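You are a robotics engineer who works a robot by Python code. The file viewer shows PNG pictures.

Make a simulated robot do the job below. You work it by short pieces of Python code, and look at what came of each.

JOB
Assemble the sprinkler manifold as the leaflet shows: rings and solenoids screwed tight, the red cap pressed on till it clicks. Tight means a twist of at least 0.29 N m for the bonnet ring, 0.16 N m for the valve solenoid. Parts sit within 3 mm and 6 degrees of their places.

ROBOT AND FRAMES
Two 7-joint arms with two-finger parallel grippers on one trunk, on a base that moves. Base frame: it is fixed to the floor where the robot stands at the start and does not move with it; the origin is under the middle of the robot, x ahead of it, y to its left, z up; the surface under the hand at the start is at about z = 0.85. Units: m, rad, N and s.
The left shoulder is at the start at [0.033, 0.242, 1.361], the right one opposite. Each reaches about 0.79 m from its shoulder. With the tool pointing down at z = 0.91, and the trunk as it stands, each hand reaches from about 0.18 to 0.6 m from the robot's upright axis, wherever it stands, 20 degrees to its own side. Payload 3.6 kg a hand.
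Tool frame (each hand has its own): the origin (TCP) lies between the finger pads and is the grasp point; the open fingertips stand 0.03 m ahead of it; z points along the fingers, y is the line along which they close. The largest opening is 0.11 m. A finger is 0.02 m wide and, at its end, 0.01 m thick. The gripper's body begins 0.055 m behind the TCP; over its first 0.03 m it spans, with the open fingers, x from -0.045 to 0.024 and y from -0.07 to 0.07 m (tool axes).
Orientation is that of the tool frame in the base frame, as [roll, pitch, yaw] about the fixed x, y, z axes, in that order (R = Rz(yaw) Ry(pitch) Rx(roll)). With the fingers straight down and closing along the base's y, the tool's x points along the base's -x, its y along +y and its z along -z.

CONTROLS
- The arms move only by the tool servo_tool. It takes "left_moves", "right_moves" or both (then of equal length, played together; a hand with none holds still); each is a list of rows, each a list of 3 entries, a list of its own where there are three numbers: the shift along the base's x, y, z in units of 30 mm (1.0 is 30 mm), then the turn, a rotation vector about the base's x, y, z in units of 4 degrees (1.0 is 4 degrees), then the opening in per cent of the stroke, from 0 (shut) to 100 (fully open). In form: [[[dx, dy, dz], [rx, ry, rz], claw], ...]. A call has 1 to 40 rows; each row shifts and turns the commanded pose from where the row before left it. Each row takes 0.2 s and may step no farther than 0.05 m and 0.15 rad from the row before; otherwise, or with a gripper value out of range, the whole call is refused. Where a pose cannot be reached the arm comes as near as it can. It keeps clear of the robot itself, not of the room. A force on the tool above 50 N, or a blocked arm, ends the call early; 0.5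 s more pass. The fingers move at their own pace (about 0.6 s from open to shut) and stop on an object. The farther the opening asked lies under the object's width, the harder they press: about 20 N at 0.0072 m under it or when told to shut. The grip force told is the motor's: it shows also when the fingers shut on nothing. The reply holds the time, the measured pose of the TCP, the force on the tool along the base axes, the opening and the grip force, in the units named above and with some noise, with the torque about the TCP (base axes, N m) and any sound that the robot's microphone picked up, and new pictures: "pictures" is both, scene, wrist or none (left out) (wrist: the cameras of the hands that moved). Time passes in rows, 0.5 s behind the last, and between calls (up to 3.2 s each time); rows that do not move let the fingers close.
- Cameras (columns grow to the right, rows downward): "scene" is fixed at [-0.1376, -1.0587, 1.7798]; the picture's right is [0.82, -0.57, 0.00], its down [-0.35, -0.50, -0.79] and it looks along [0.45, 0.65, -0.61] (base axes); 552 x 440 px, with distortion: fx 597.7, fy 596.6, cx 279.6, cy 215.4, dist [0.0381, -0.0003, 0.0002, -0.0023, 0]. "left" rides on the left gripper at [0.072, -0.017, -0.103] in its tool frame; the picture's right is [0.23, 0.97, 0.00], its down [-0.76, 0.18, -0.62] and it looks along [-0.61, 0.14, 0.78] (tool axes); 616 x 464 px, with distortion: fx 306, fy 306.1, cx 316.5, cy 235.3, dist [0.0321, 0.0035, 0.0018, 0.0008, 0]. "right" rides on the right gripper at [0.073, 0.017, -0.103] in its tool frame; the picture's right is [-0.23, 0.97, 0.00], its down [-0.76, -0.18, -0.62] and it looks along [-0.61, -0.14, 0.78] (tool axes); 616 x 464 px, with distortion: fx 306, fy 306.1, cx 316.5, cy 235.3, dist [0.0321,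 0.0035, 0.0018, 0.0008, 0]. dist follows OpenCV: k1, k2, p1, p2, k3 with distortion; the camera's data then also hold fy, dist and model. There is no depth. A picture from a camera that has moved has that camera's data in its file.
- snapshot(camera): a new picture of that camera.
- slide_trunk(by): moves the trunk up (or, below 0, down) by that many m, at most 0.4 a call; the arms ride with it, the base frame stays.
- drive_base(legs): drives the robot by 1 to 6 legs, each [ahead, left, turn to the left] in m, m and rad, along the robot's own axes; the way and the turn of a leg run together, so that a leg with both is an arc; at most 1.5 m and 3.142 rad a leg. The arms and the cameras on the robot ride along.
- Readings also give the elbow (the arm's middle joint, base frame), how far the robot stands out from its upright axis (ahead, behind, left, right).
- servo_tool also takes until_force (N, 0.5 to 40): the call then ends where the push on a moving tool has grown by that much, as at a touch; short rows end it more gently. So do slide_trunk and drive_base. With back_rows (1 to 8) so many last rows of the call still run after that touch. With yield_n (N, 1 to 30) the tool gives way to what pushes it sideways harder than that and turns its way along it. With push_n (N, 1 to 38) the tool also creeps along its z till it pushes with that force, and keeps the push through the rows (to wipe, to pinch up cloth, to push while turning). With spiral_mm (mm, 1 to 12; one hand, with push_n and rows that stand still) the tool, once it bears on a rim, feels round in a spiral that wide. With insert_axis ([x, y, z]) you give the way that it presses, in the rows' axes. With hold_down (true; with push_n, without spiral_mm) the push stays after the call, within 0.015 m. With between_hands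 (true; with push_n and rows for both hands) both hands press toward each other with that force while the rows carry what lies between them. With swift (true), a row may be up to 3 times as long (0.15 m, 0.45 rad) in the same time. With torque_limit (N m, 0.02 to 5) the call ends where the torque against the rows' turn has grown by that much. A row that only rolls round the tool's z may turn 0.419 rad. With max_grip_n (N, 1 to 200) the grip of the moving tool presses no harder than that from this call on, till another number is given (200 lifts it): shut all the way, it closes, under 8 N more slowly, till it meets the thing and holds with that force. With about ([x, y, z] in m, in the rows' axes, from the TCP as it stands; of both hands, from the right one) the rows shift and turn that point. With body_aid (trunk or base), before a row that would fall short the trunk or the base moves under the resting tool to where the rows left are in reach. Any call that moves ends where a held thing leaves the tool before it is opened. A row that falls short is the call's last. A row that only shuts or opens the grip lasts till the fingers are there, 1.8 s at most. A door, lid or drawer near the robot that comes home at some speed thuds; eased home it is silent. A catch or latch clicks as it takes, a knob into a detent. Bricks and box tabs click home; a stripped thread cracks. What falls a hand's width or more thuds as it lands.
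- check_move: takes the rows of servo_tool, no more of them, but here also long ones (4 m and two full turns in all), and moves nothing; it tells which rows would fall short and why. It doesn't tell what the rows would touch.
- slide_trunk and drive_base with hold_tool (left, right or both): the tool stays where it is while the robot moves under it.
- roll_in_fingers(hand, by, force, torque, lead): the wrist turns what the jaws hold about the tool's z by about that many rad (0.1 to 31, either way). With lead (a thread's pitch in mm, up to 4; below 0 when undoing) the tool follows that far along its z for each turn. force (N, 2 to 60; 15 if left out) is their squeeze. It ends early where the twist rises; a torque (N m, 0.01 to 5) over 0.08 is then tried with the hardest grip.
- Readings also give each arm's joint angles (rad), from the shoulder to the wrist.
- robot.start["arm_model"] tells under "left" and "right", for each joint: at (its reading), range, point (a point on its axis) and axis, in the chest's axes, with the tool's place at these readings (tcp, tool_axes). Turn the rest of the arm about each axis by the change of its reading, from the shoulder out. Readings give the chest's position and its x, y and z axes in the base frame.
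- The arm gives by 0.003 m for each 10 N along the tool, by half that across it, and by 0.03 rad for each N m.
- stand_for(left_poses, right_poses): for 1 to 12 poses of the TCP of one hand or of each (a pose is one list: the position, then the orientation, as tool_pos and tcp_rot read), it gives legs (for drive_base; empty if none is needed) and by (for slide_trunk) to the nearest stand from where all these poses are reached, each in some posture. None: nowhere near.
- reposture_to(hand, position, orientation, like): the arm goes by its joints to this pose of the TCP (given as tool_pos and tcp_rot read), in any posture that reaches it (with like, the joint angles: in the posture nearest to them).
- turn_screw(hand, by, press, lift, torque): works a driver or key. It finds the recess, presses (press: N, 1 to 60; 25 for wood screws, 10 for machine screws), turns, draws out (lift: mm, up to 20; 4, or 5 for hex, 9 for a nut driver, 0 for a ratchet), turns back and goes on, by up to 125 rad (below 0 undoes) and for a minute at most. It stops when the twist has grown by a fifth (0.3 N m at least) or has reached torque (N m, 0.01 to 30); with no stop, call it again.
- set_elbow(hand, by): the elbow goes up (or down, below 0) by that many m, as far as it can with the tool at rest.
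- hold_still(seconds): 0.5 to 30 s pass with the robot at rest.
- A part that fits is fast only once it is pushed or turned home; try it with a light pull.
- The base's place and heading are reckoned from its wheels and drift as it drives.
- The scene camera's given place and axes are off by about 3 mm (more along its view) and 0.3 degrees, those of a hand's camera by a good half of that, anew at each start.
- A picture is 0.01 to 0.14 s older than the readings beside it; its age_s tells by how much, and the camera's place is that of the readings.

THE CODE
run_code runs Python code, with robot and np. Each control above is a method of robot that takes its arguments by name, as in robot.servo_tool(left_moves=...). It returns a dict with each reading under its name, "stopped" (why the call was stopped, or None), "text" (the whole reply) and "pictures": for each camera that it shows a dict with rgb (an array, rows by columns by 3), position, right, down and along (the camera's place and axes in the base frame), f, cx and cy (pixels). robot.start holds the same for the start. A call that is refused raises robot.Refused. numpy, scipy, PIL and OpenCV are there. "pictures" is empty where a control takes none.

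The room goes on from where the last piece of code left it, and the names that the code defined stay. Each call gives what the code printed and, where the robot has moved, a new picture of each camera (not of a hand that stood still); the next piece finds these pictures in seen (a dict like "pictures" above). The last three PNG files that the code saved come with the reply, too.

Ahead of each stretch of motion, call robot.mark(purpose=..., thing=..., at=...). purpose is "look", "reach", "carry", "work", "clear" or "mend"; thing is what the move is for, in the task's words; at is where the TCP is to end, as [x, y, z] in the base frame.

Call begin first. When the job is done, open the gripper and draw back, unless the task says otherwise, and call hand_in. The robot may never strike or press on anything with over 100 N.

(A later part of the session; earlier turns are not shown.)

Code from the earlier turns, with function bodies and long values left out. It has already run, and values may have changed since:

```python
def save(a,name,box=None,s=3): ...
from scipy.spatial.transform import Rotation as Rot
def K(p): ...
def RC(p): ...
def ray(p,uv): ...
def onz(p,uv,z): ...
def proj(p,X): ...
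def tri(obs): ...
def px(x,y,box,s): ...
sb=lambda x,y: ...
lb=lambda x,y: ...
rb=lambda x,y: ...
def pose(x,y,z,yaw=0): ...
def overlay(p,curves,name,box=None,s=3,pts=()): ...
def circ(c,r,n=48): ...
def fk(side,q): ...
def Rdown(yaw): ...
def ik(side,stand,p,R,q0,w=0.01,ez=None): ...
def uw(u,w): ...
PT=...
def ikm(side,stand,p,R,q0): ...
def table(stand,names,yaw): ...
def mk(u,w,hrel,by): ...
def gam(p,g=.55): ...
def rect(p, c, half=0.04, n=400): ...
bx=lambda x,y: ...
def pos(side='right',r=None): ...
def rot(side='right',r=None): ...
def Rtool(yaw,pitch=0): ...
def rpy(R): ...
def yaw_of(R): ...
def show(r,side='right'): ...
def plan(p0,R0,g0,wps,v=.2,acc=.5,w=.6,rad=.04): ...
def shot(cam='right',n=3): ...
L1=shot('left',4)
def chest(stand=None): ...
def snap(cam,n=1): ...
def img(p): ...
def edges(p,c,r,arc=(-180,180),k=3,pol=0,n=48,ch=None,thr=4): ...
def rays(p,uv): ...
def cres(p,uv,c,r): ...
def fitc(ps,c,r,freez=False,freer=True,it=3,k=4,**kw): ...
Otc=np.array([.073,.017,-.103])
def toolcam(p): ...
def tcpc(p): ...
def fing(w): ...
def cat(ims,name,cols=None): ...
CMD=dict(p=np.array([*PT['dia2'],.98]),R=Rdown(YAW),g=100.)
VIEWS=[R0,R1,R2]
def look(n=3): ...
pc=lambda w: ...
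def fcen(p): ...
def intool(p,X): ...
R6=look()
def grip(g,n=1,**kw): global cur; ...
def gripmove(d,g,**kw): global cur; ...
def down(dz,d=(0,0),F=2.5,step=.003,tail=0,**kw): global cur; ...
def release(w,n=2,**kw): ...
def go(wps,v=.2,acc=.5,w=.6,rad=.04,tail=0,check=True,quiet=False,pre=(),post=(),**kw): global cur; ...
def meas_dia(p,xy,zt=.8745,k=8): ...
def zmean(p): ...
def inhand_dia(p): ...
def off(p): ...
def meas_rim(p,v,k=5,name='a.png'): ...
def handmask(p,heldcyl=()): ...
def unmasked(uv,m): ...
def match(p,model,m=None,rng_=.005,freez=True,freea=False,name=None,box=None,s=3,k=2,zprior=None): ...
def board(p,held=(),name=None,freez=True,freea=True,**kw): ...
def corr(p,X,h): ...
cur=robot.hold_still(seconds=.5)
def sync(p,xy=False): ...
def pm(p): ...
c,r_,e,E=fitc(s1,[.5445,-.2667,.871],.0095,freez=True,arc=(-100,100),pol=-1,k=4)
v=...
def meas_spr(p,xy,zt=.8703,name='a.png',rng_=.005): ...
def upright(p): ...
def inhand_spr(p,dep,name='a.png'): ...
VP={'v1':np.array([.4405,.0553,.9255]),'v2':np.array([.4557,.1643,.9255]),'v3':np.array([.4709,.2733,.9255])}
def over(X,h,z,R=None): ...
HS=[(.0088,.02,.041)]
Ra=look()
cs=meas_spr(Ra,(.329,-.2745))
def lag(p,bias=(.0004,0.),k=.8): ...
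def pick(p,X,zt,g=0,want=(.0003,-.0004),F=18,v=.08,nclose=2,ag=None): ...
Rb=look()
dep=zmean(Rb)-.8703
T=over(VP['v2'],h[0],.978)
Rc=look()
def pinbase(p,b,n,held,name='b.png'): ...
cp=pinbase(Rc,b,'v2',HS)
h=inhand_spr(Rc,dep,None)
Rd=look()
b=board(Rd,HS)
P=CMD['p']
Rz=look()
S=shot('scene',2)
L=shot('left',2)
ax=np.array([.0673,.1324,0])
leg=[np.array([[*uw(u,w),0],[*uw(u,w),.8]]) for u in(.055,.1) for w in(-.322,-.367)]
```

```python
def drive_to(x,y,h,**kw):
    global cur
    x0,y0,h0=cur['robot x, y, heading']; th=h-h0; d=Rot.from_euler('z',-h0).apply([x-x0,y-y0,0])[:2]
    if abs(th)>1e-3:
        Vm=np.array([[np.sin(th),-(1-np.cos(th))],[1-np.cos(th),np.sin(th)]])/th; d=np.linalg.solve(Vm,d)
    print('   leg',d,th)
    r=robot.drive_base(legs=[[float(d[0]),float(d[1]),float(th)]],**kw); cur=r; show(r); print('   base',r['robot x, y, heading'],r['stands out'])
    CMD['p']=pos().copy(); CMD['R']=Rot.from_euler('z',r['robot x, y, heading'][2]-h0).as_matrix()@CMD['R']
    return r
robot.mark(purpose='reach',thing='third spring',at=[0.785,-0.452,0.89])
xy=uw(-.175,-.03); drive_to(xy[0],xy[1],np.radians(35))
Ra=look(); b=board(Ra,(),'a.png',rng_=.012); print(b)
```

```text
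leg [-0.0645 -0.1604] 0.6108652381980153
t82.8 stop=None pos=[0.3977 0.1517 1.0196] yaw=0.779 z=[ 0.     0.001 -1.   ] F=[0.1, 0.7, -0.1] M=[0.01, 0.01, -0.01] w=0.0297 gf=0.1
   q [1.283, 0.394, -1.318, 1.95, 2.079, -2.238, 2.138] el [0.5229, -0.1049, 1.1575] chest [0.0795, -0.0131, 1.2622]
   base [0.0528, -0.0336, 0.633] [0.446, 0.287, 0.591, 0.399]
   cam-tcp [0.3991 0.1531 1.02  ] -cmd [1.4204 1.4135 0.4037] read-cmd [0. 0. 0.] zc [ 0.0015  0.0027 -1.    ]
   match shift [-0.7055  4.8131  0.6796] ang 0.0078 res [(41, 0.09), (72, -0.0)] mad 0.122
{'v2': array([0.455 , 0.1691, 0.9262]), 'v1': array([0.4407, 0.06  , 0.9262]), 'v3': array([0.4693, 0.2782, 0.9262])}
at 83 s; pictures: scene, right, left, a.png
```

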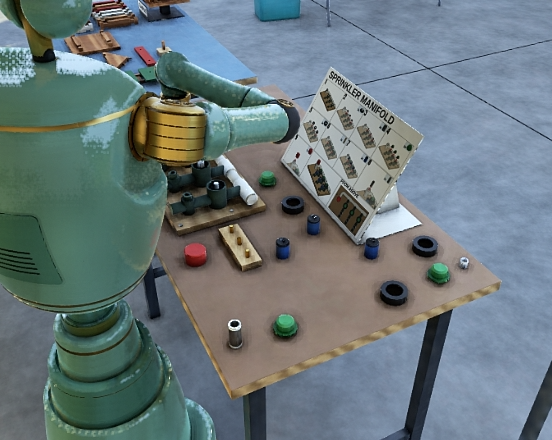

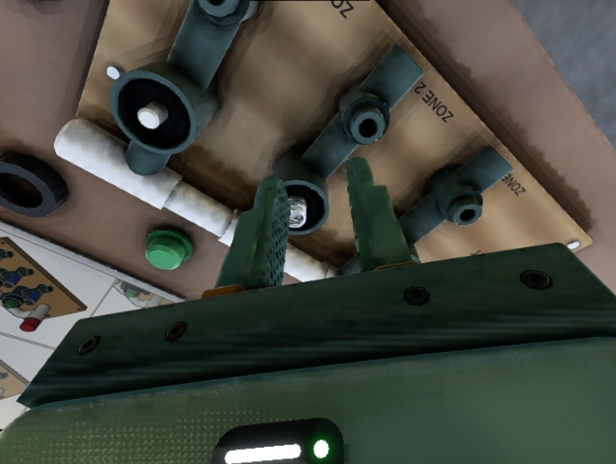

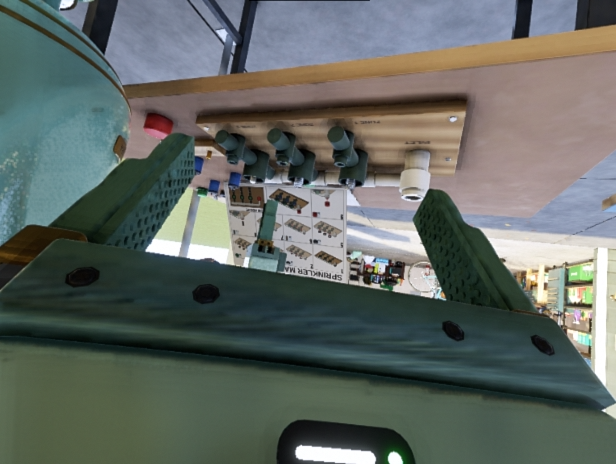

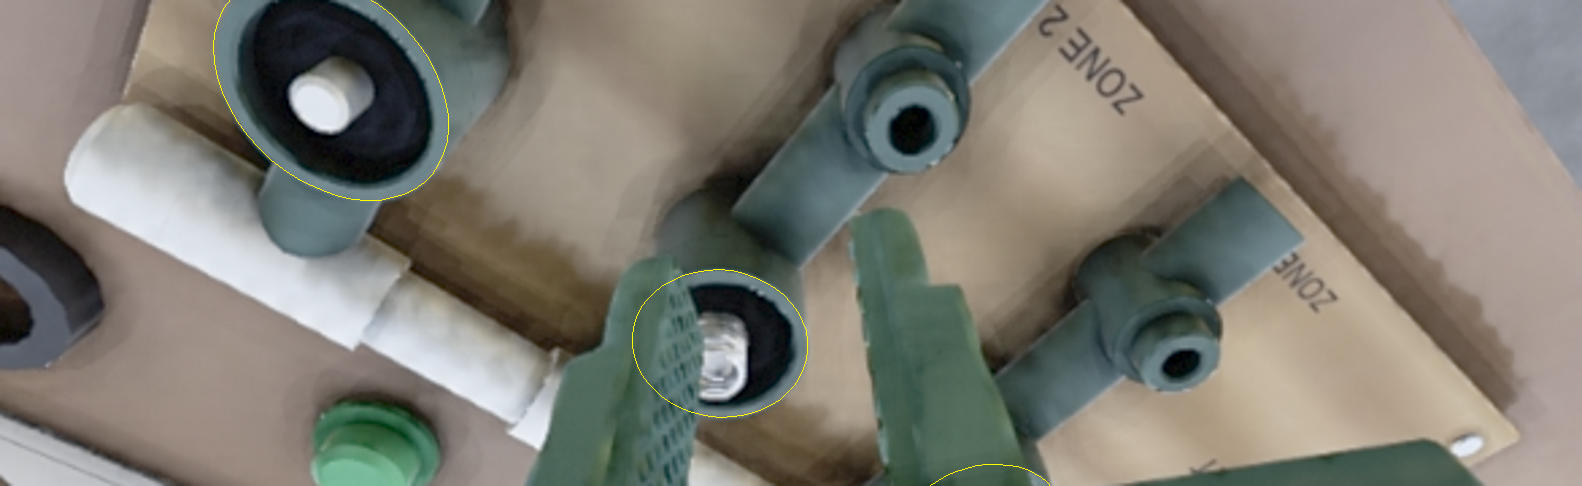

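```python
VA={k:v.copy() for k,v in VP.items()}
def setframe(b,p=None):
    global VP,W
    d=np.zeros(3) if p is None else (p['tcp']-p['tc'])/2
    a=np.arctan2(*(b['v3']-b['v1'])[1::-1])-np.arctan2(*(VA['v3']-VA['v1'])[1::-1]); o=b['v2']+d; o[2]=VA['v2'][2]
    W=lambda X,a=a,o=o.copy():o+Rot.from_euler('z',a).apply(np.array(X,float)-VA['v2'])
    VP={k:W(v) for k,v in VA.items()}; print('   frame',(o-VA['v2'])*1000,a)
setframe(b,Ra); sync(Ra,True); CMD['R']=Rdown(yaw_of(rot()))
s3=W([.794,-.454,.8703]); print(s3)
for pit in (10,15,20):
    Rt=Rtool(-.35,np.radians(pit)); tip=s3-[0,0,.0075]; T=tip-.03*Rt[:,2]
    wps=[([.48,-.15,1.0],Rtool(.3),None),([.62,-.40,.98],Rtool(-.15,np.radians(pit)*.6),None),(T+[0,0,.06],Rt,None),(T,None,None)]
    rows=plan(CMD['p'],CMD['R'],CMD['g'],wps,v=.24); print(pit,len(rows),robot.check_move(right_moves=rows)['text'])
for n,yaw in [('bon3',-.1),('ring3',-.1),('ring2',-.1),('bon2',0),('bon2',-.5)]:
    X=W([PT[n][0]+.0035,PT[n][1],.885])
    wps=[([.48,-.15,1.0],Rtool(.3),None),([min(X[0],.62),-.40,.98],Rtool(yaw),None),(X+[0,0,.05],None,None),(X,None,None)]
    rows=plan(CMD['p'],CMD['R'],CMD['g'],wps,v=.24); print(n,len(rows),robot.check_move(right_moves=rows)['text'])
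```

```text
frame [-1.4157  4.1064  0.    ] 0.007849924470644698
[ 0.7974 -0.4472  0.8703]
10 20 every row is in reach
15 20 every row is in reach
20 20 every row is in reach
bon3 19 every row is in reach
ring3 19 every row is in reach
ring2 17 every row is in reach
bon2 17 right hand would fall short: row 9, 10, 11, 12, 13, 14 (row 9: joint 4 at its end (1 is at the shoulder); short by 0.036 m and 0.035 rad; another posture of the arm reaches the last pose; with body_aid the robot looks for a place from which the rows are in reach)
bon2 18 right hand would fall short: row 9, 10, 11, 12, 13, 14, 15 (row 9: joint 4 at its end (1 is at the shoulder); short by 0.028 m and 0.087 rad; another posture of the arm reaches the last pose; with body_aid the robot looks for a place from which the rows are in reach)
at 83 s; pictures: scene
```

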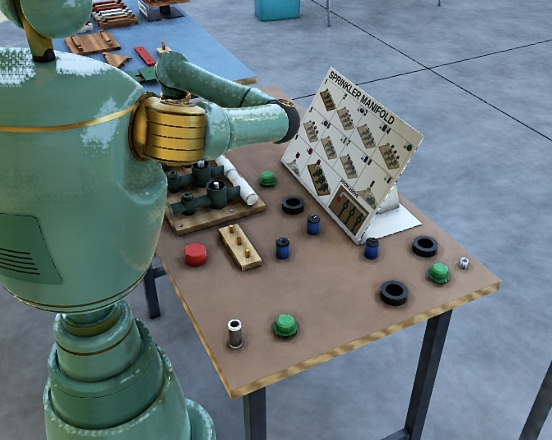

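```python
for pit in (0,5):
    Rt=Rtool(-.35,np.radians(pit)); tip=s3-[0,0,.0075]; T=tip-.03*Rt[:,2]
    wps=[([.48,-.15,1.0],Rtool(.3),None),([.62,-.40,.98],Rtool(-.15,np.radians(pit)*.6),None),(T+[0,0,.06],Rt,None),(T,None,None)]
    print(pit,robot.check_move(right_moves=plan(CMD['p'],CMD['R'],CMD['g'],wps,v=.24))['text'])
PIT=np.radians(12); Rt=Rtool(-.35,PIT); tip=s3-[0,0,.008]; T=tip-.03*Rt[:,2]
robot.mark(purpose='reach',thing='third spring',at=list(T))
go([([.48,-.15,1.0],Rtool(.3),None),([.62,-.40,.985],Rtool(-.15,PIT*.6),None),(T+[0,0,.07],Rt,None),(T+[0,0,.033],None,None)],v=.24,rad=.06,tail=1)
Ra=look(); sync(Ra); cs=meas_spr(Ra,s3[:2],rng_=.008)
```

```text
0 right hand would fall short: row 18, 19 (row 18: the arm is stretched; short by 0.028 m and 0.017 rad; the last pose is in reach with the trunk moved by -0.1 m; with body_aid the robot looks for a place from which the rows are in reach)
5 right hand would fall short: row 18, 19 (row 18: the arm is stretched; short by 0.006 m and 0.0 rad; the last pose is in reach with the trunk moved by -0.05 m; with body_aid the robot looks for a place from which the rows are in reach)
t87.3 stop=None pos=[ 0.7908 -0.4433  0.9236] yaw=-0.350 z=[ 0.198 -0.073 -0.977] F=[-0.1, 0.9, -0.5] M=[-0.02, -0.02, 0.0] w=0.0297 gf=0.2
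   q [0.941, 1.34, -1.218, 0.709, 2.0, -1.203, 0.66] el [0.4799, -0.3866, 1.2041] chest [0.0802, -0.0119, 1.2601]
    right joints allow a turn about the tool's z of : [2.269, -3.665]
   cam-tcp [ 0.7912 -0.4433  0.9241] -cmd [-0.3355  1.805  -0.583 ] read-cmd [-0.7683  1.7802 -1.0444] zc [ 0.2007 -0.0729 -0.9769]
   match shift [ 3.7614 -2.4383  0.    ] ang 0.0 res [(44, 0.01), (32, 0.44), (21, -0.48)] mad 0.144
   spring [ 0.8012 -0.4497  0.8703] tool [ 0.0002 -0.0026  0.055 ]
at 87 s; pictures: scene, right, a.png
```

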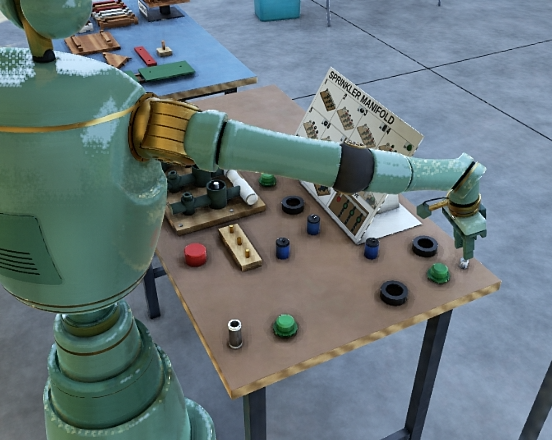

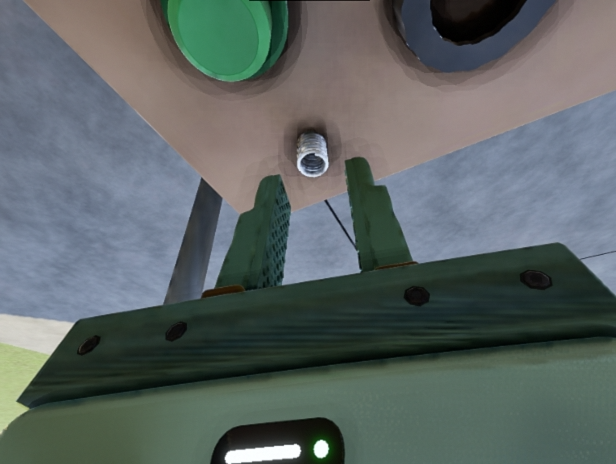

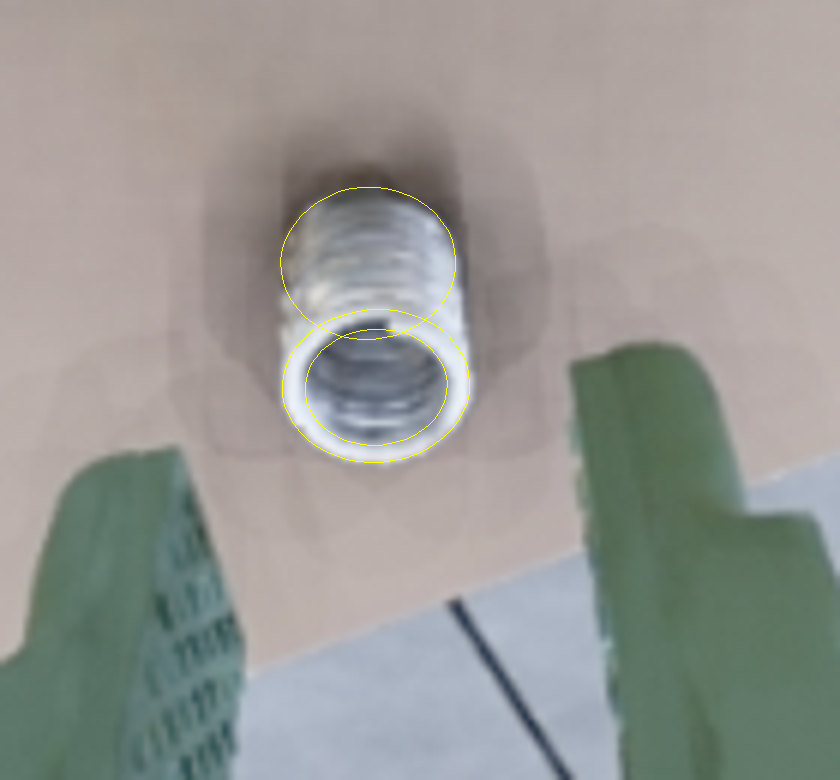

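```python
Rfar_a=Ra
tipn=Ra['tc']+Ra['Rc']@[.0005,-.0004,.03]; d=np.array([cs[0],cs[1],.8625])-tipn; d[2]+=Ra['tc'][2]-zmean(Ra); d[:2]+=lag(Ra,(0,0),.4); print(d*1000)
P=CMD['p']+d
go([(P+[0,0,.018],None,None),(P,None,None)],v=.08,acc=.25,rad=.008,tail=1,post=[[[0,0,0],[0,0,0],0]]*2,max_grip_n=15)
Rb=look(); sync(Rb); Rfar_b=Rb
zt=.8703+Rb['tc'][2]-zmean(Rb)
C=match(Rb,[([cs[0],cs[1],zt],.0085,(-110,110),-1),([cs[0],cs[1],zt],.0066,(100,260),1)],handmask(Rb),freez=False,rng_=.003)
C2=match(Rb,[(C[0]-[0,0,.0195],.0084,(110,250),-1)],handmask(Rb),freez=False,rng_=.001)
overlay(gam(Rb,.7),[circ(C[0],.0085),circ(C[0],.0066),(circ(C2[0],.0084),'red')],'a.png',(270,130,370,230),7)
htop=intool(Rb,C[0]); hbot=intool(Rb,C[0]-[0,0,.0197]); print(htop,hbot,intool(Rb,C2[0])); Rg=Rb['Rc']
assert 0.013<cur['right_grip_width']<0.018
```

```text
[  4.311   -3.2694 -31.9156]
t89.4 stop=None pos=[ 0.7959 -0.4453  0.8908] yaw=-0.350 z=[ 0.198 -0.075 -0.977] F=[0.0, -0.9, 0.8] M=[0.0, 0.01, 0.0] w=0.0156 gf=12.2
   q [0.93, 1.194, -1.183, 0.445, 2.023, -1.18, 0.499] el [0.4968, -0.3552, 1.1748] chest [0.0803, -0.0119, 1.2601]
    right joints allow a turn about the tool's z of : [2.443, -3.491]
    right_mean force : [-0.08, -0.17, -0.31]
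   cam-tcp [ 0.7964 -0.4463  0.8924] -cmd [0.5288 2.0207 0.4606] read-cmd [ 0.0207  3.0495 -1.1151] zc [ 0.1983 -0.0731 -0.9774]
   match shift [-0.0573  1.0294  0.    ] ang 0.0 res [(13, 0.05), (20, 0.84)] mad 0.403
   match shift [0.7044 0.0581 0.    ] ang 0.0 res [(22, 0.09)] mad 0.225
[-0.0006 -0.0005  0.0219] [ 0.0036 -0.0005  0.0412] [ 0.0029 -0.0002  0.0411]
at 89 s; pictures: scene, right, a.png
```

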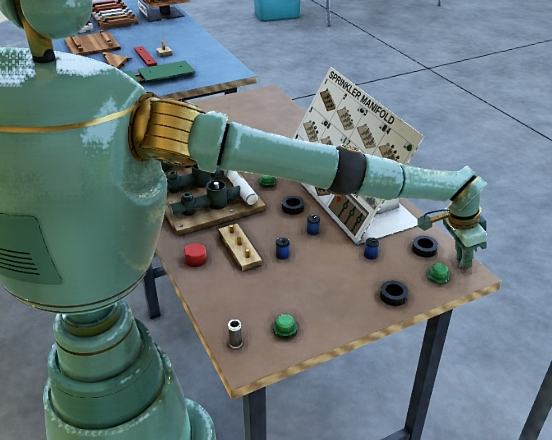

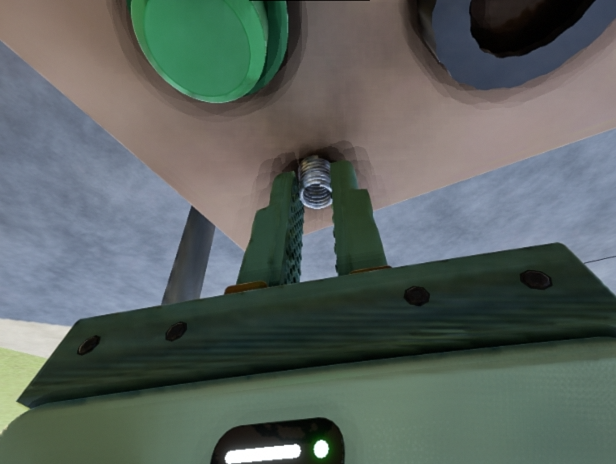

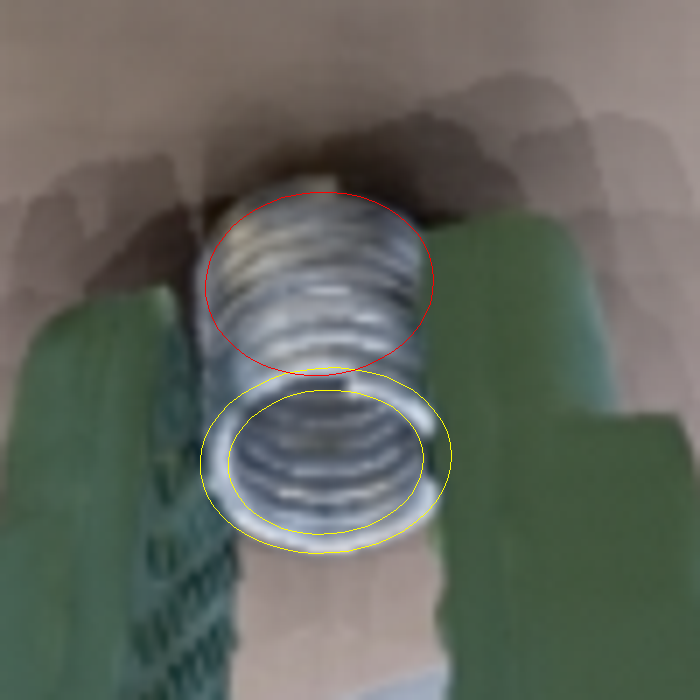

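```python
hbot=np.array([.0035,-.0004,.0412])
Rp=Rot.from_euler('z',.49).as_matrix()@CMD['R']; T=VP['v1']+[0,0,.012]-Rp@hbot
robot.mark(purpose='carry',thing='third spring onto the diaphragm pin',at=list(T-[0,0,.02]))
P=CMD['p']
go([(P+[0,0,.065],None,0),([.62,-.40,.985],Rot.from_euler('z',.15).as_matrix()@CMD['R'],0),([.49,-.15,1.005],Rp,0),(T+[0,0,.032],None,0),(T,None,0)],v=.24,rad=.05,tail=1)
Rc=look(); sync(Rc)
HS2=[(.013,.02,.043)]
b=board(Rc,HS2,'a.png',rng_=.006); X=Rc['tc']+Rc['Rc']@hbot; print('spring bottom',X,'valve',b['v1'])
v=b['v1']; c=np.array([v[0],v[1],v[2]-.0078])
C=match(Rc,[(c,.006,(110,250),-1)],handmask(Rc,[(.0088,.02,.036)]),freez=False,rng_=.0015)
overlay(gam(Rc,.55),[circ(C[0],.006),(circ(X,.0085),'red')],'b.png',(260,110,380,230),6); print('pin',C[0],(C[0]-X)*1000,(c-X)*1000)
```

```text
Traceback (most recent call last):
  File "code52", line 6, in <module>
    go([(P+[0,0,.065],None,0),([.62,-.40,.985],Rot.from_euler('z',.15).as_matrix()@CMD['R'],0),([.49,-.15,1.005],Rp,0),(T+[0,0,.032],None,0),(T,None,0)],v=.24,rad=.05,tail=1)
    ~~^^^^^^^^^^^^^^^^^^^^^^^^^^^^^^^^^^^^^^^^^^^^^^^^^^^^^^^^^^^^^^^^^^^^^^^^^^^^^^^^^^^^^^^^^^^^^^^^^^^^^^^^^^^^^^^^^^^^^^^^^^^^^^^^^^^^^^^^^^^^^^^^^^^^^^^^^^^^^^^^^^^^^^^^
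  File "code31", line 11, in go
    if 'every row is in reach' not in t: raise RuntimeError(t)
                                         ^^^^^^^^^^^^^^^^^^^^^
RuntimeError: right hand would fall short: row 12, 13, 14 (row 12: joint 4 at its end (1 is at the shoulder); short by 0.022 m and 0.017 rad; another posture of the arm reaches the last pose; with body_aid the robot looks for a place from which the rows are in reach)
at 89 s; pictures: scene
```

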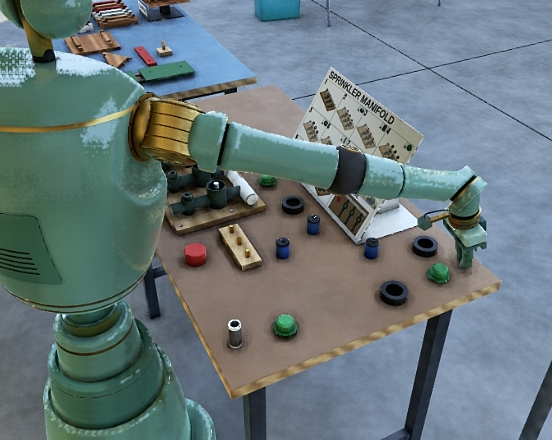

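```python
go([(P+[0,0,.065],None,0),([.62,-.39,.98],Rot.from_euler('z',.15).as_matrix()@CMD['R'],0),([.56,-.12,1.0],Rp,0),(T+[0,0,.032],None,0),(T,None,0)],v=.24,rad=.05,tail=1)
Rc=look(); sync(Rc)
HS2=[(.013,.02,.043)]
b=board(Rc,HS2,'a.png',rng_=.006); X=Rc['tc']+Rc['Rc']@hbot; print('spring bottom',X,'valve',b['v1'])
v=b['v1']; c=np.array([v[0],v[1],v[2]-.0078])
C=match(Rc,[(c,.006,(110,250),-1)],handmask(Rc,[(.0088,.02,.036)]),freez=False,rng_=.0015)
overlay(gam(Rc,.55),[circ(C[0],.006),(circ(X,.0085),'red')],'b.png',(260,110,380,230),6); print('pin',C[0],(C[0]-X)*1000,(c-X)*1000)
```

```text
t93.8 stop=None pos=[0.434  0.06   0.9796] yaw=0.139 z=[ 0.207  0.028 -0.978] F=[0.2, 0.5, -0.4] M=[0.01, 0.03, 0.03] w=0.0155 gf=12.5
   q [1.15, 0.691, -1.379, 2.264, 1.792, -2.246, 2.78] el [0.5277, -0.1997, 1.1388] chest [0.0801, -0.0119, 1.2606]
    right joints allow a turn about the tool's z of : [0.175, -5.934]
   cam-tcp [0.4342 0.0599 0.9787] -cmd [-0.6064  0.9424  0.2188] read-cmd [-0.7925  1.0311  1.0726] zc [ 0.207   0.0277 -0.9779]
   match shift [-0.5924  0.9634 -0.5068] ang 0.003 res [(68, -0.0), (44, -0.01)] mad 0.07
spring bottom [0.4394 0.0602 0.9377] valve [0.4397 0.0602 0.925 ]
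   match shift [-0.2055 -0.5657  0.    ] ang 0.0 res [(15, -0.0)] mad 0.058
pin [0.4395 0.0596 0.9172] [  0.0819  -0.5292 -20.5313] [  0.2874   0.0365 -20.5313]
at 94 s; pictures: scene, right, a.png, b.png
```

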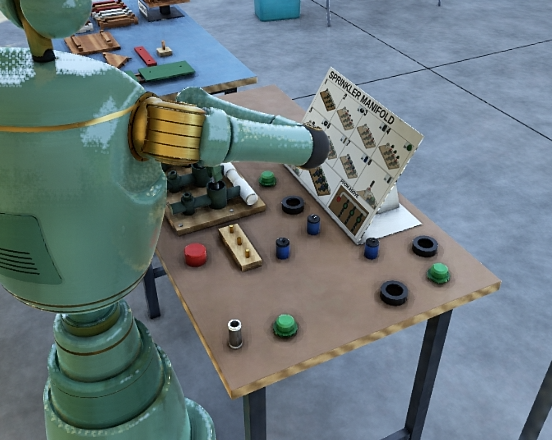

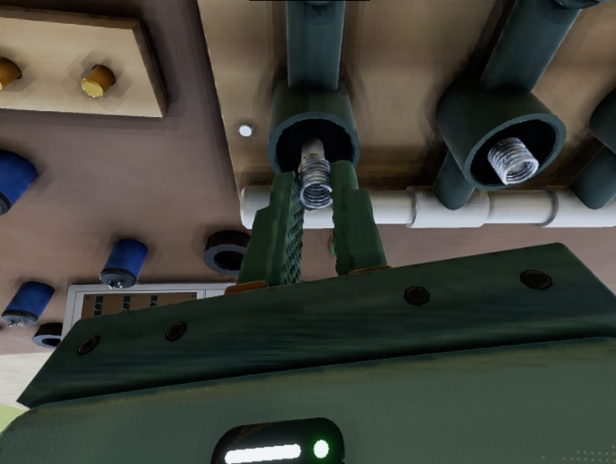

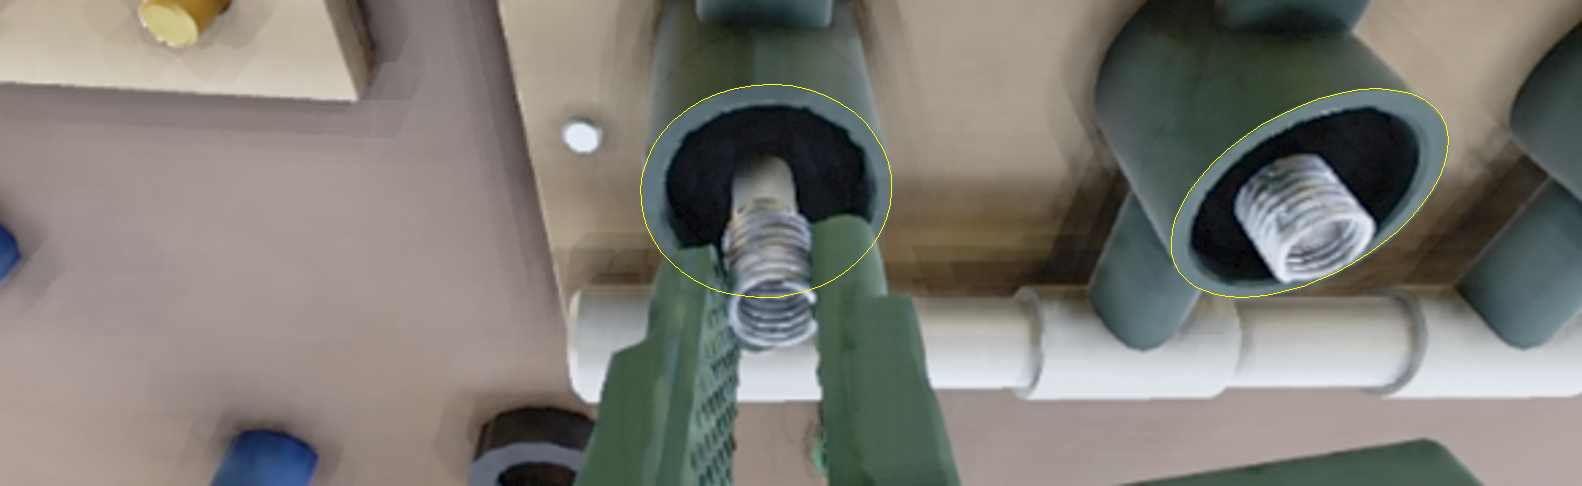

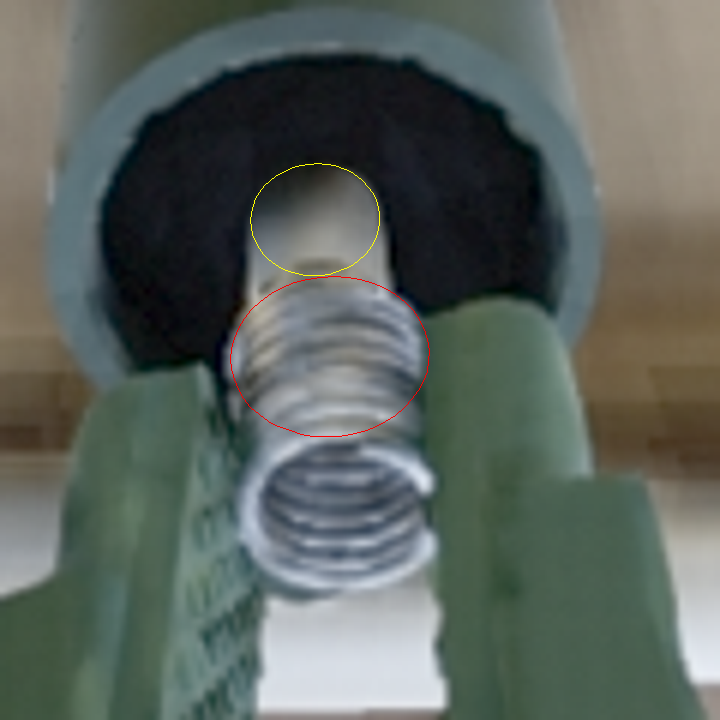

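```python
down(.024,(0.,-.0003),F=3,step=.0025)
Rd=look(); sync(Rd); b=board(Rd,HS2); X=Rd['tc']+Rd['Rc']@hbot; print('spring bottom less rim',(X-b['v1'])*1000)
ims=[overlay(gam(Rd,.55),[],None,(260,110,380,230),6)]
L=shot('left',2)
for p,c in [(R6,(.349,-.381,.865)),(Rfar_b,(.728,-.442,.865))]:
    u,v=proj(p,c)[0].astype(int); ims.append(overlay(gam(p,.8),[],None,(u-90,max(0,v-90),u+90,max(0,v-90)+180),4))
u,v=proj(L1,(.614,.083,.865))[0].astype(int); ims.append(overlay(gam(L1,.8),[],None,(u-18,v-18,u+18,v+18),20).rotate(180))
cat(ims,'a.png',2)
```

```text
t96.4 stop=stopped in row 10 (right hand): the force on the tool changed by as much as was asked; the commanded pose now lies on the row's line, as far along as the tool got pos=[0.4335 0.0594 0.961 ] yaw=0.139 z=[ 0.208  0.028 -0.978] F=[-0.4, -0.9, 1.3] M=[0.0, 0.0, 0.01] w=0.0155 gf=11.8
   q [1.094, 0.688, -1.384, 2.238, 1.705, -2.213, 2.737] el [0.5181, -0.2048, 1.1253] chest [0.0798, -0.012, 1.2606]
    right joints allow a turn about the tool's z of : [0.175, -5.934]
    stopped in row 10 (right hand) : the force on the tool changed by as much as was asked; the commanded pose now lies on the row's line, as far along as the tool got
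   went [ -0.5  -0.6 -18.6]
   cam-tcp [0.4343 0.0603 0.9608] -cmd [-0.483   1.5812  0.2173] read-cmd [-1.2925  0.7311  0.4269] zc [ 0.2086  0.0278 -0.9776]
   match shift [-0.304   1.2525  0.9759] ang 0.0007 res [(71, 0.07), (36, -0.04)] mad 0.093
spring bottom less rim [-0.137  -0.0076 -6.6989]
at 96 s; pictures: scene, right, a.png
```

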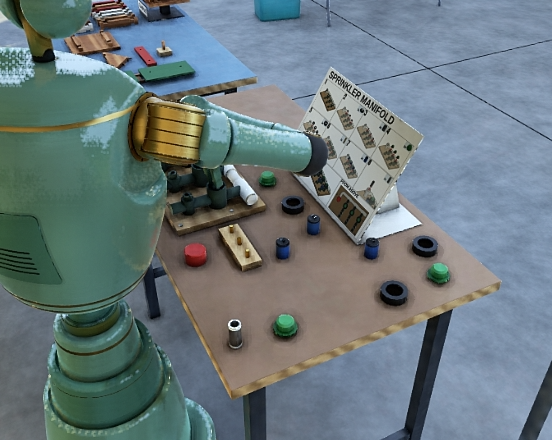

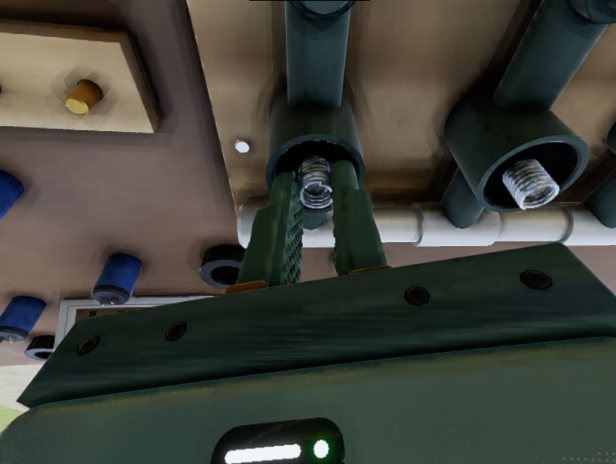

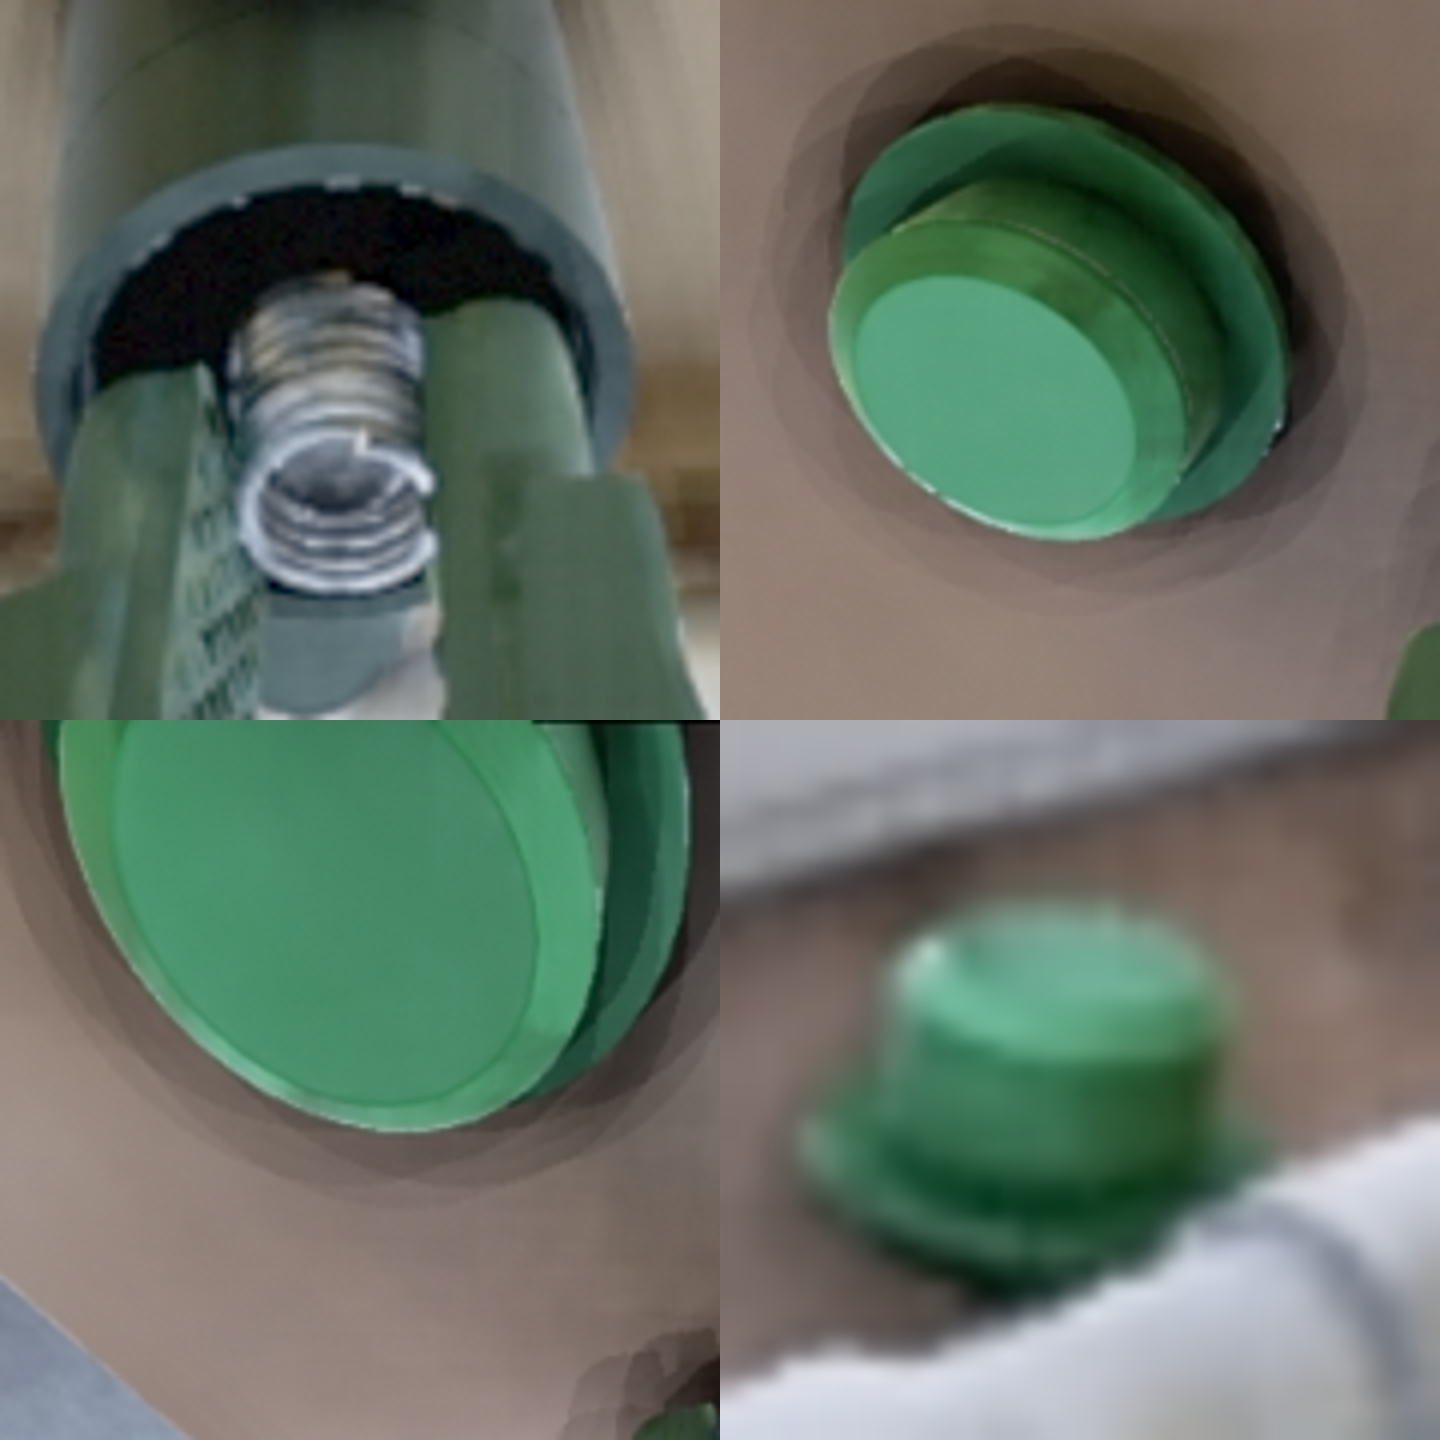

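```python
for i,p in enumerate(VIEWS): print(i,tcpc(p)[0].round(3),end=' | ')
print()
def near(X,dmax=.3,upto=None):
    out=[]
    for i,p in enumerate(VIEWS[:upto]):
        u=proj(p,X)[0]; c=(np.array(X)-p['position'])@RC(p)
        if c[2]>0 and 45<u[0]<575 and 45<u[1]<300 and not handmask(p)[int(u[1]),int(u[0])] and np.linalg.norm(c)<dmax: out.append(i)
    return out
ii=near([.349,-.381,.87],.35,30); print(ii); vs=[pm(VIEWS[i]) for i in ii]
ct,rt,e,E=fitc(vs,[.349,-.381,.877],.013,freez=True,arc=(90,270),pol=-1,k=5); print('top',ct,rt,e)
cf,rf,e,E=fitc(vs,[*ct[:2],.858],.024,freez=True,arc=(70,290),pol=-1,ch=[-.5,1,-.2],k=6); print('flange',cf,rf,e)
ims=[]
for p in [vs[-1],vs[2],vs[-2],pm(R6)]:
    u,v=proj(p,ct-[0,0,.01])[0].astype(int)
    ims.append(overlay(gam(p,.7),[circ(ct,rt),circ(ct-[0,0,.003],.017),(circ(cf,rf),'red'),(circ(cf,.017),'red')],None,(u-75,v-75,u+75,v+75),4.5))
cat(ims,'a.png',2)
ii=near([.595,-.436,.87],.35,30); print(ii); vs=[pm(VIEWS[i]) for i in ii]
cr,rr,e,E=fitc(vs,[.595,-.436,.869],.03,freez=True,arc=(-80,80),pol=0,k=6); print('ring top',cr,rr,e)
ci,ri,e,E=fitc(vs,cr,.018,freez=True,arc=(-180,180),pol=1,k=5); print('ring hole',ci,ri,e)
ims=[]
for p in vs[-4:]:
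    u,v=proj(p,cr-[0,0,.01])[0].astype(int)
    ims.append(overlay(gam(p,.5),[circ(ci,.03),circ(ci,ri),(circ([*ci[:2],.8505],.03),'red')],None,(u-75,v-60,u+75,v+60),5))
cat(ims,'b.png',2)
```

```text
0 [ 0.309 -0.36   1.239] | 1 [ 0.375 -0.225  1.141] | 2 [ 0.441 -0.249  0.979] | 3 [ 0.443 -0.25   0.924] | 4 [ 0.399 -0.291  0.918] | 5 [ 0.4   -0.291  0.918] | 6 [ 0.373 -0.313  0.901] | 7 [ 0.375 -0.312  0.899] | 8 [ 0.435 -0.005  0.999] | 9 [0.442 0.056 0.971] | 10 [0.441 0.057 0.966] | 11 [0.438 0.055 0.959] | 12 [0.44  0.055 0.956] | 13 [ 0.514 -0.127  0.928] | 14 [ 0.518 -0.126  0.899] | 15 [0.455 0.165 0.974] | 16 [0.457 0.164 0.956] | 17 [ 0.543 -0.338  0.927] | 18 [ 0.543 -0.338  0.927] | 19 [ 0.546 -0.34   0.901] | 20 [0.47  0.272 0.974] | 21 [0.472 0.274 0.958] | 22 [ 0.546 -0.267  0.924] | 23 [ 0.542 -0.269  0.892] | 24 [0.468 0.274 0.979] | 25 [0.47  0.273 0.959] | 26 [ 0.329 -0.276  0.923] | 27 [ 0.33  -0.272  0.891] | 28 [0.459 0.166 0.977] | 29 [0.458 0.164 0.958] | 30 [0.453 0.079 1.02 ] | 31 [0.399 0.153 1.02 ] | 32 [ 0.791 -0.443  0.924] | 33 [ 0.796 -0.446  0.892] | 34 [0.434 0.06  0.979] | 35 [0.434 0.06  0.961] | 
[4, 5, 6, 7, 26, 27]
top [ 0.347  -0.3827  0.8799] 0.013524979559732352 0.09516074843617886
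flange [ 0.3474 -0.3832  0.8561] 0.024705640401458288 0.3606959186754563
[17, 18, 19, 22]
ring top [ 0.5946 -0.4344  0.8715] 0.028184568882785893 0.447663809330796
ring hole [ 0.5941 -0.4343  0.8715] 0.018137077408321337 0.27856644623977694
at 96 s; pictures: a.png, b.png
```

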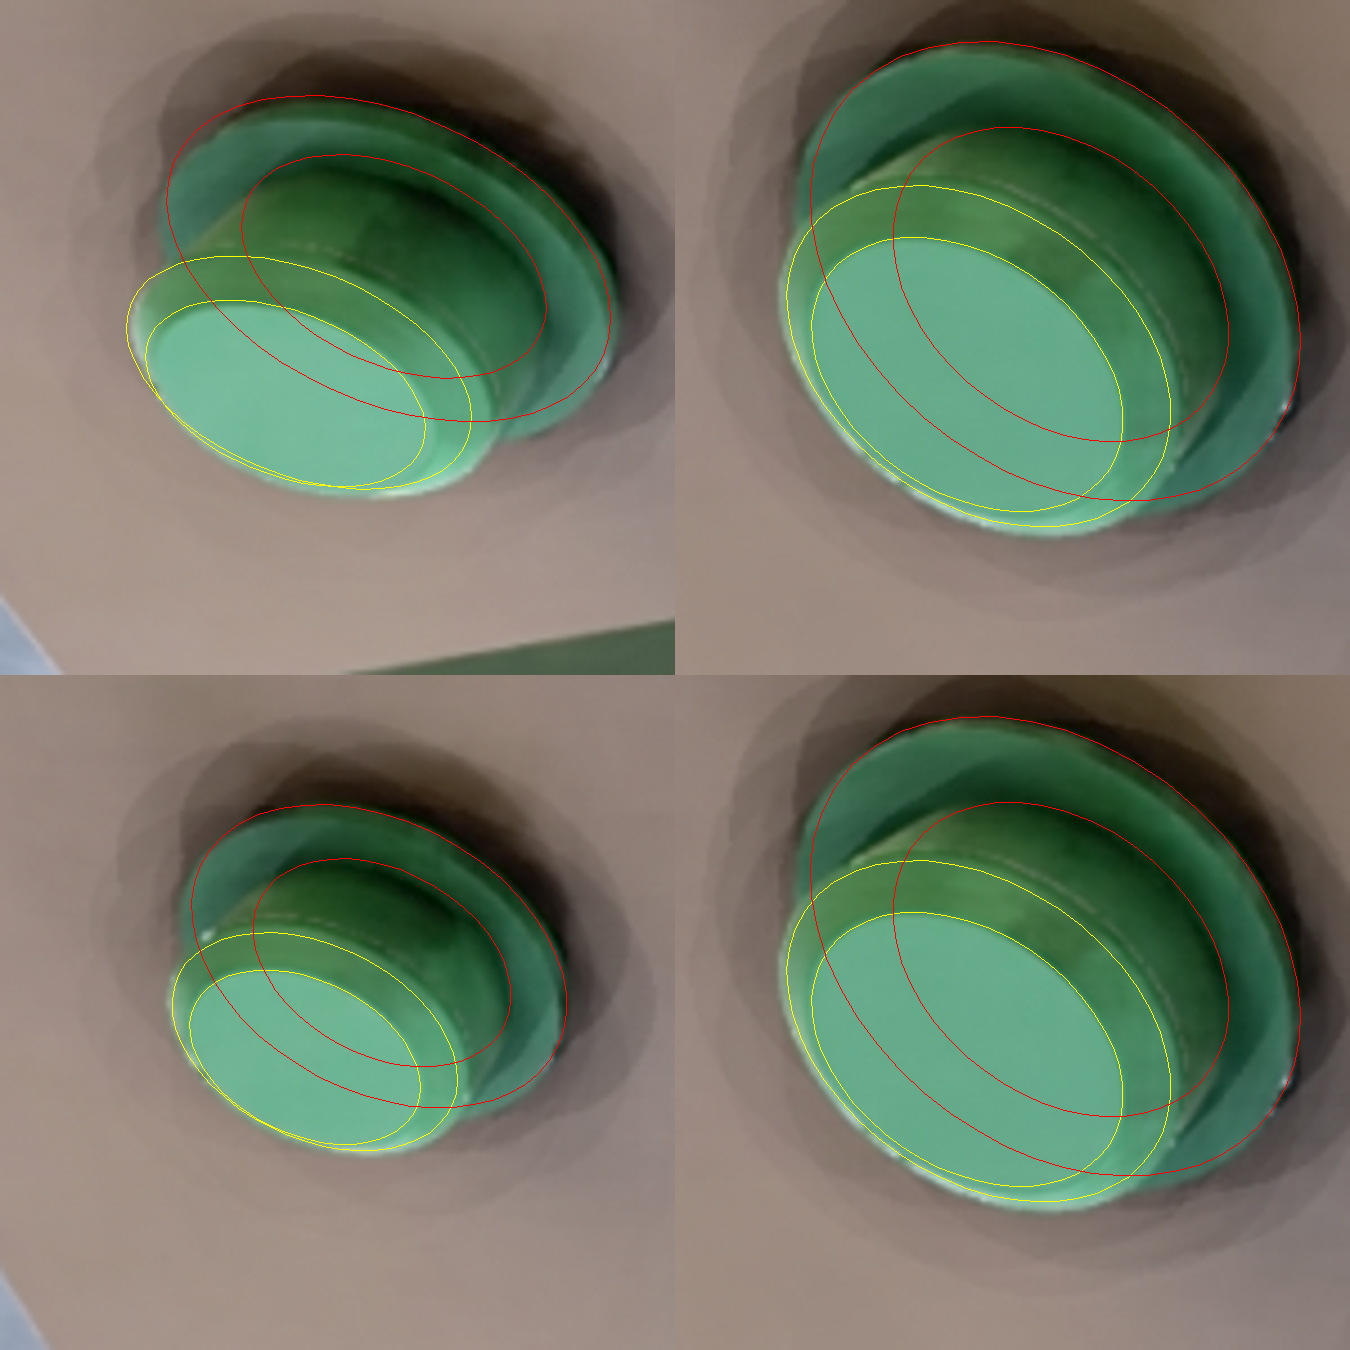

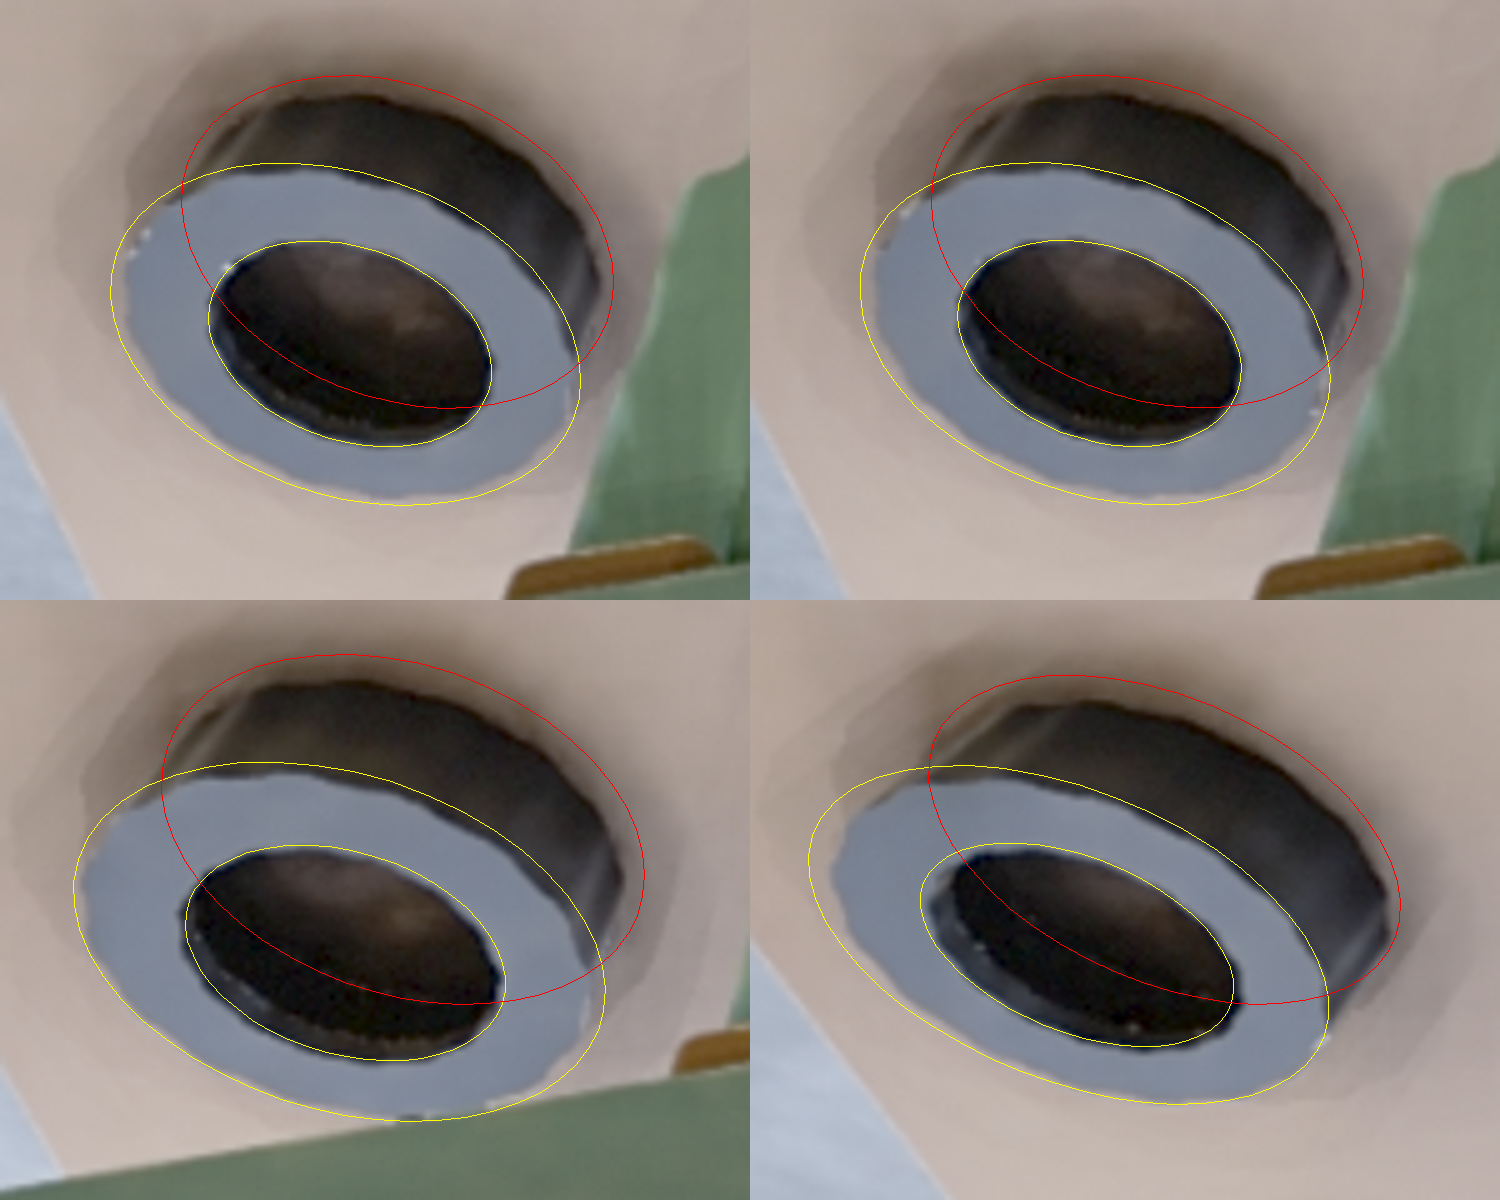

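```python
p=VIEWS[31]; b=board(p,(),None,rng_=.003)
ey=(b['v3']-b['v1'])/np.linalg.norm(b['v3']-b['v1']); ex=np.cross(ey,[0,0,1])
for z in (.914,.917,.920):
    out=[]
    for uv,n in [((368,128),'v2'),((467,214),'v3')]:
        c,r_,e,E=fitc(p,onz(p,uv,z),.0105,arc=(-180,180),pol=0,k=3); c2,r2,e2,E=fitc(p,c,.0055,arc=(-180,180),pol=1,k=3)
        out.append(f"{n} along {(c-b[n])@ex*1000:.2f} across {(c-b[n])@ey*1000:.2f} dz {(z-b[n][2])*1000:.1f} r {r_*1000:.2f} e {e:.2f} hole {r2*1000:.2f} {((c2-c)*1000).round(2)}")
    print(*out,sep='\n')
c,r_,e,E=fitc(p,onz(p,(368,128),.917),.0105,arc=(-180,180),pol=0,k=3)
cat([overlay(gam(p,.5),[circ(c,r_),circ(c-[0,0,.01],.0145),circ(c-[0,0,.01],r_)],None,(330,85,410,165),9),overlay(gam(p,.5),[],None,(420,165,500,245),9)],'a.png')
```

```text
match shift [0.6943 0.7067 0.687 ] ang 0.0001 res [(41, 0.08), (72, 0.0)] mad 0.124
v2 along -76.39 across 3.03 dz -12.2 r 10.87 e 0.24 hole 6.34 [-0.01 -0.13  0.  ]
v3 along -77.01 across 7.37 dz -12.2 r 10.42 e 0.23 hole 6.06 [0.54 0.07 0.  ]
v2 along -76.90 across 1.96 dz -9.2 r 10.71 e 0.27 hole 6.25 [ 0.01 -0.13  0.  ]
v3 along -77.51 across 4.66 dz -9.2 r 10.28 e 0.26 hole 5.97 [0.54 0.09 0.  ]
v2 along -77.41 across 0.90 dz -6.2 r 10.57 e 0.25 hole 6.16 [ 0.   -0.12  0.  ]
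v3 along -77.90 across 1.09 dz -6.2 r 10.88 e 0.32 hole 5.86 [0.52 0.92 0.  ]
at 96 s; pictures: a.png
```

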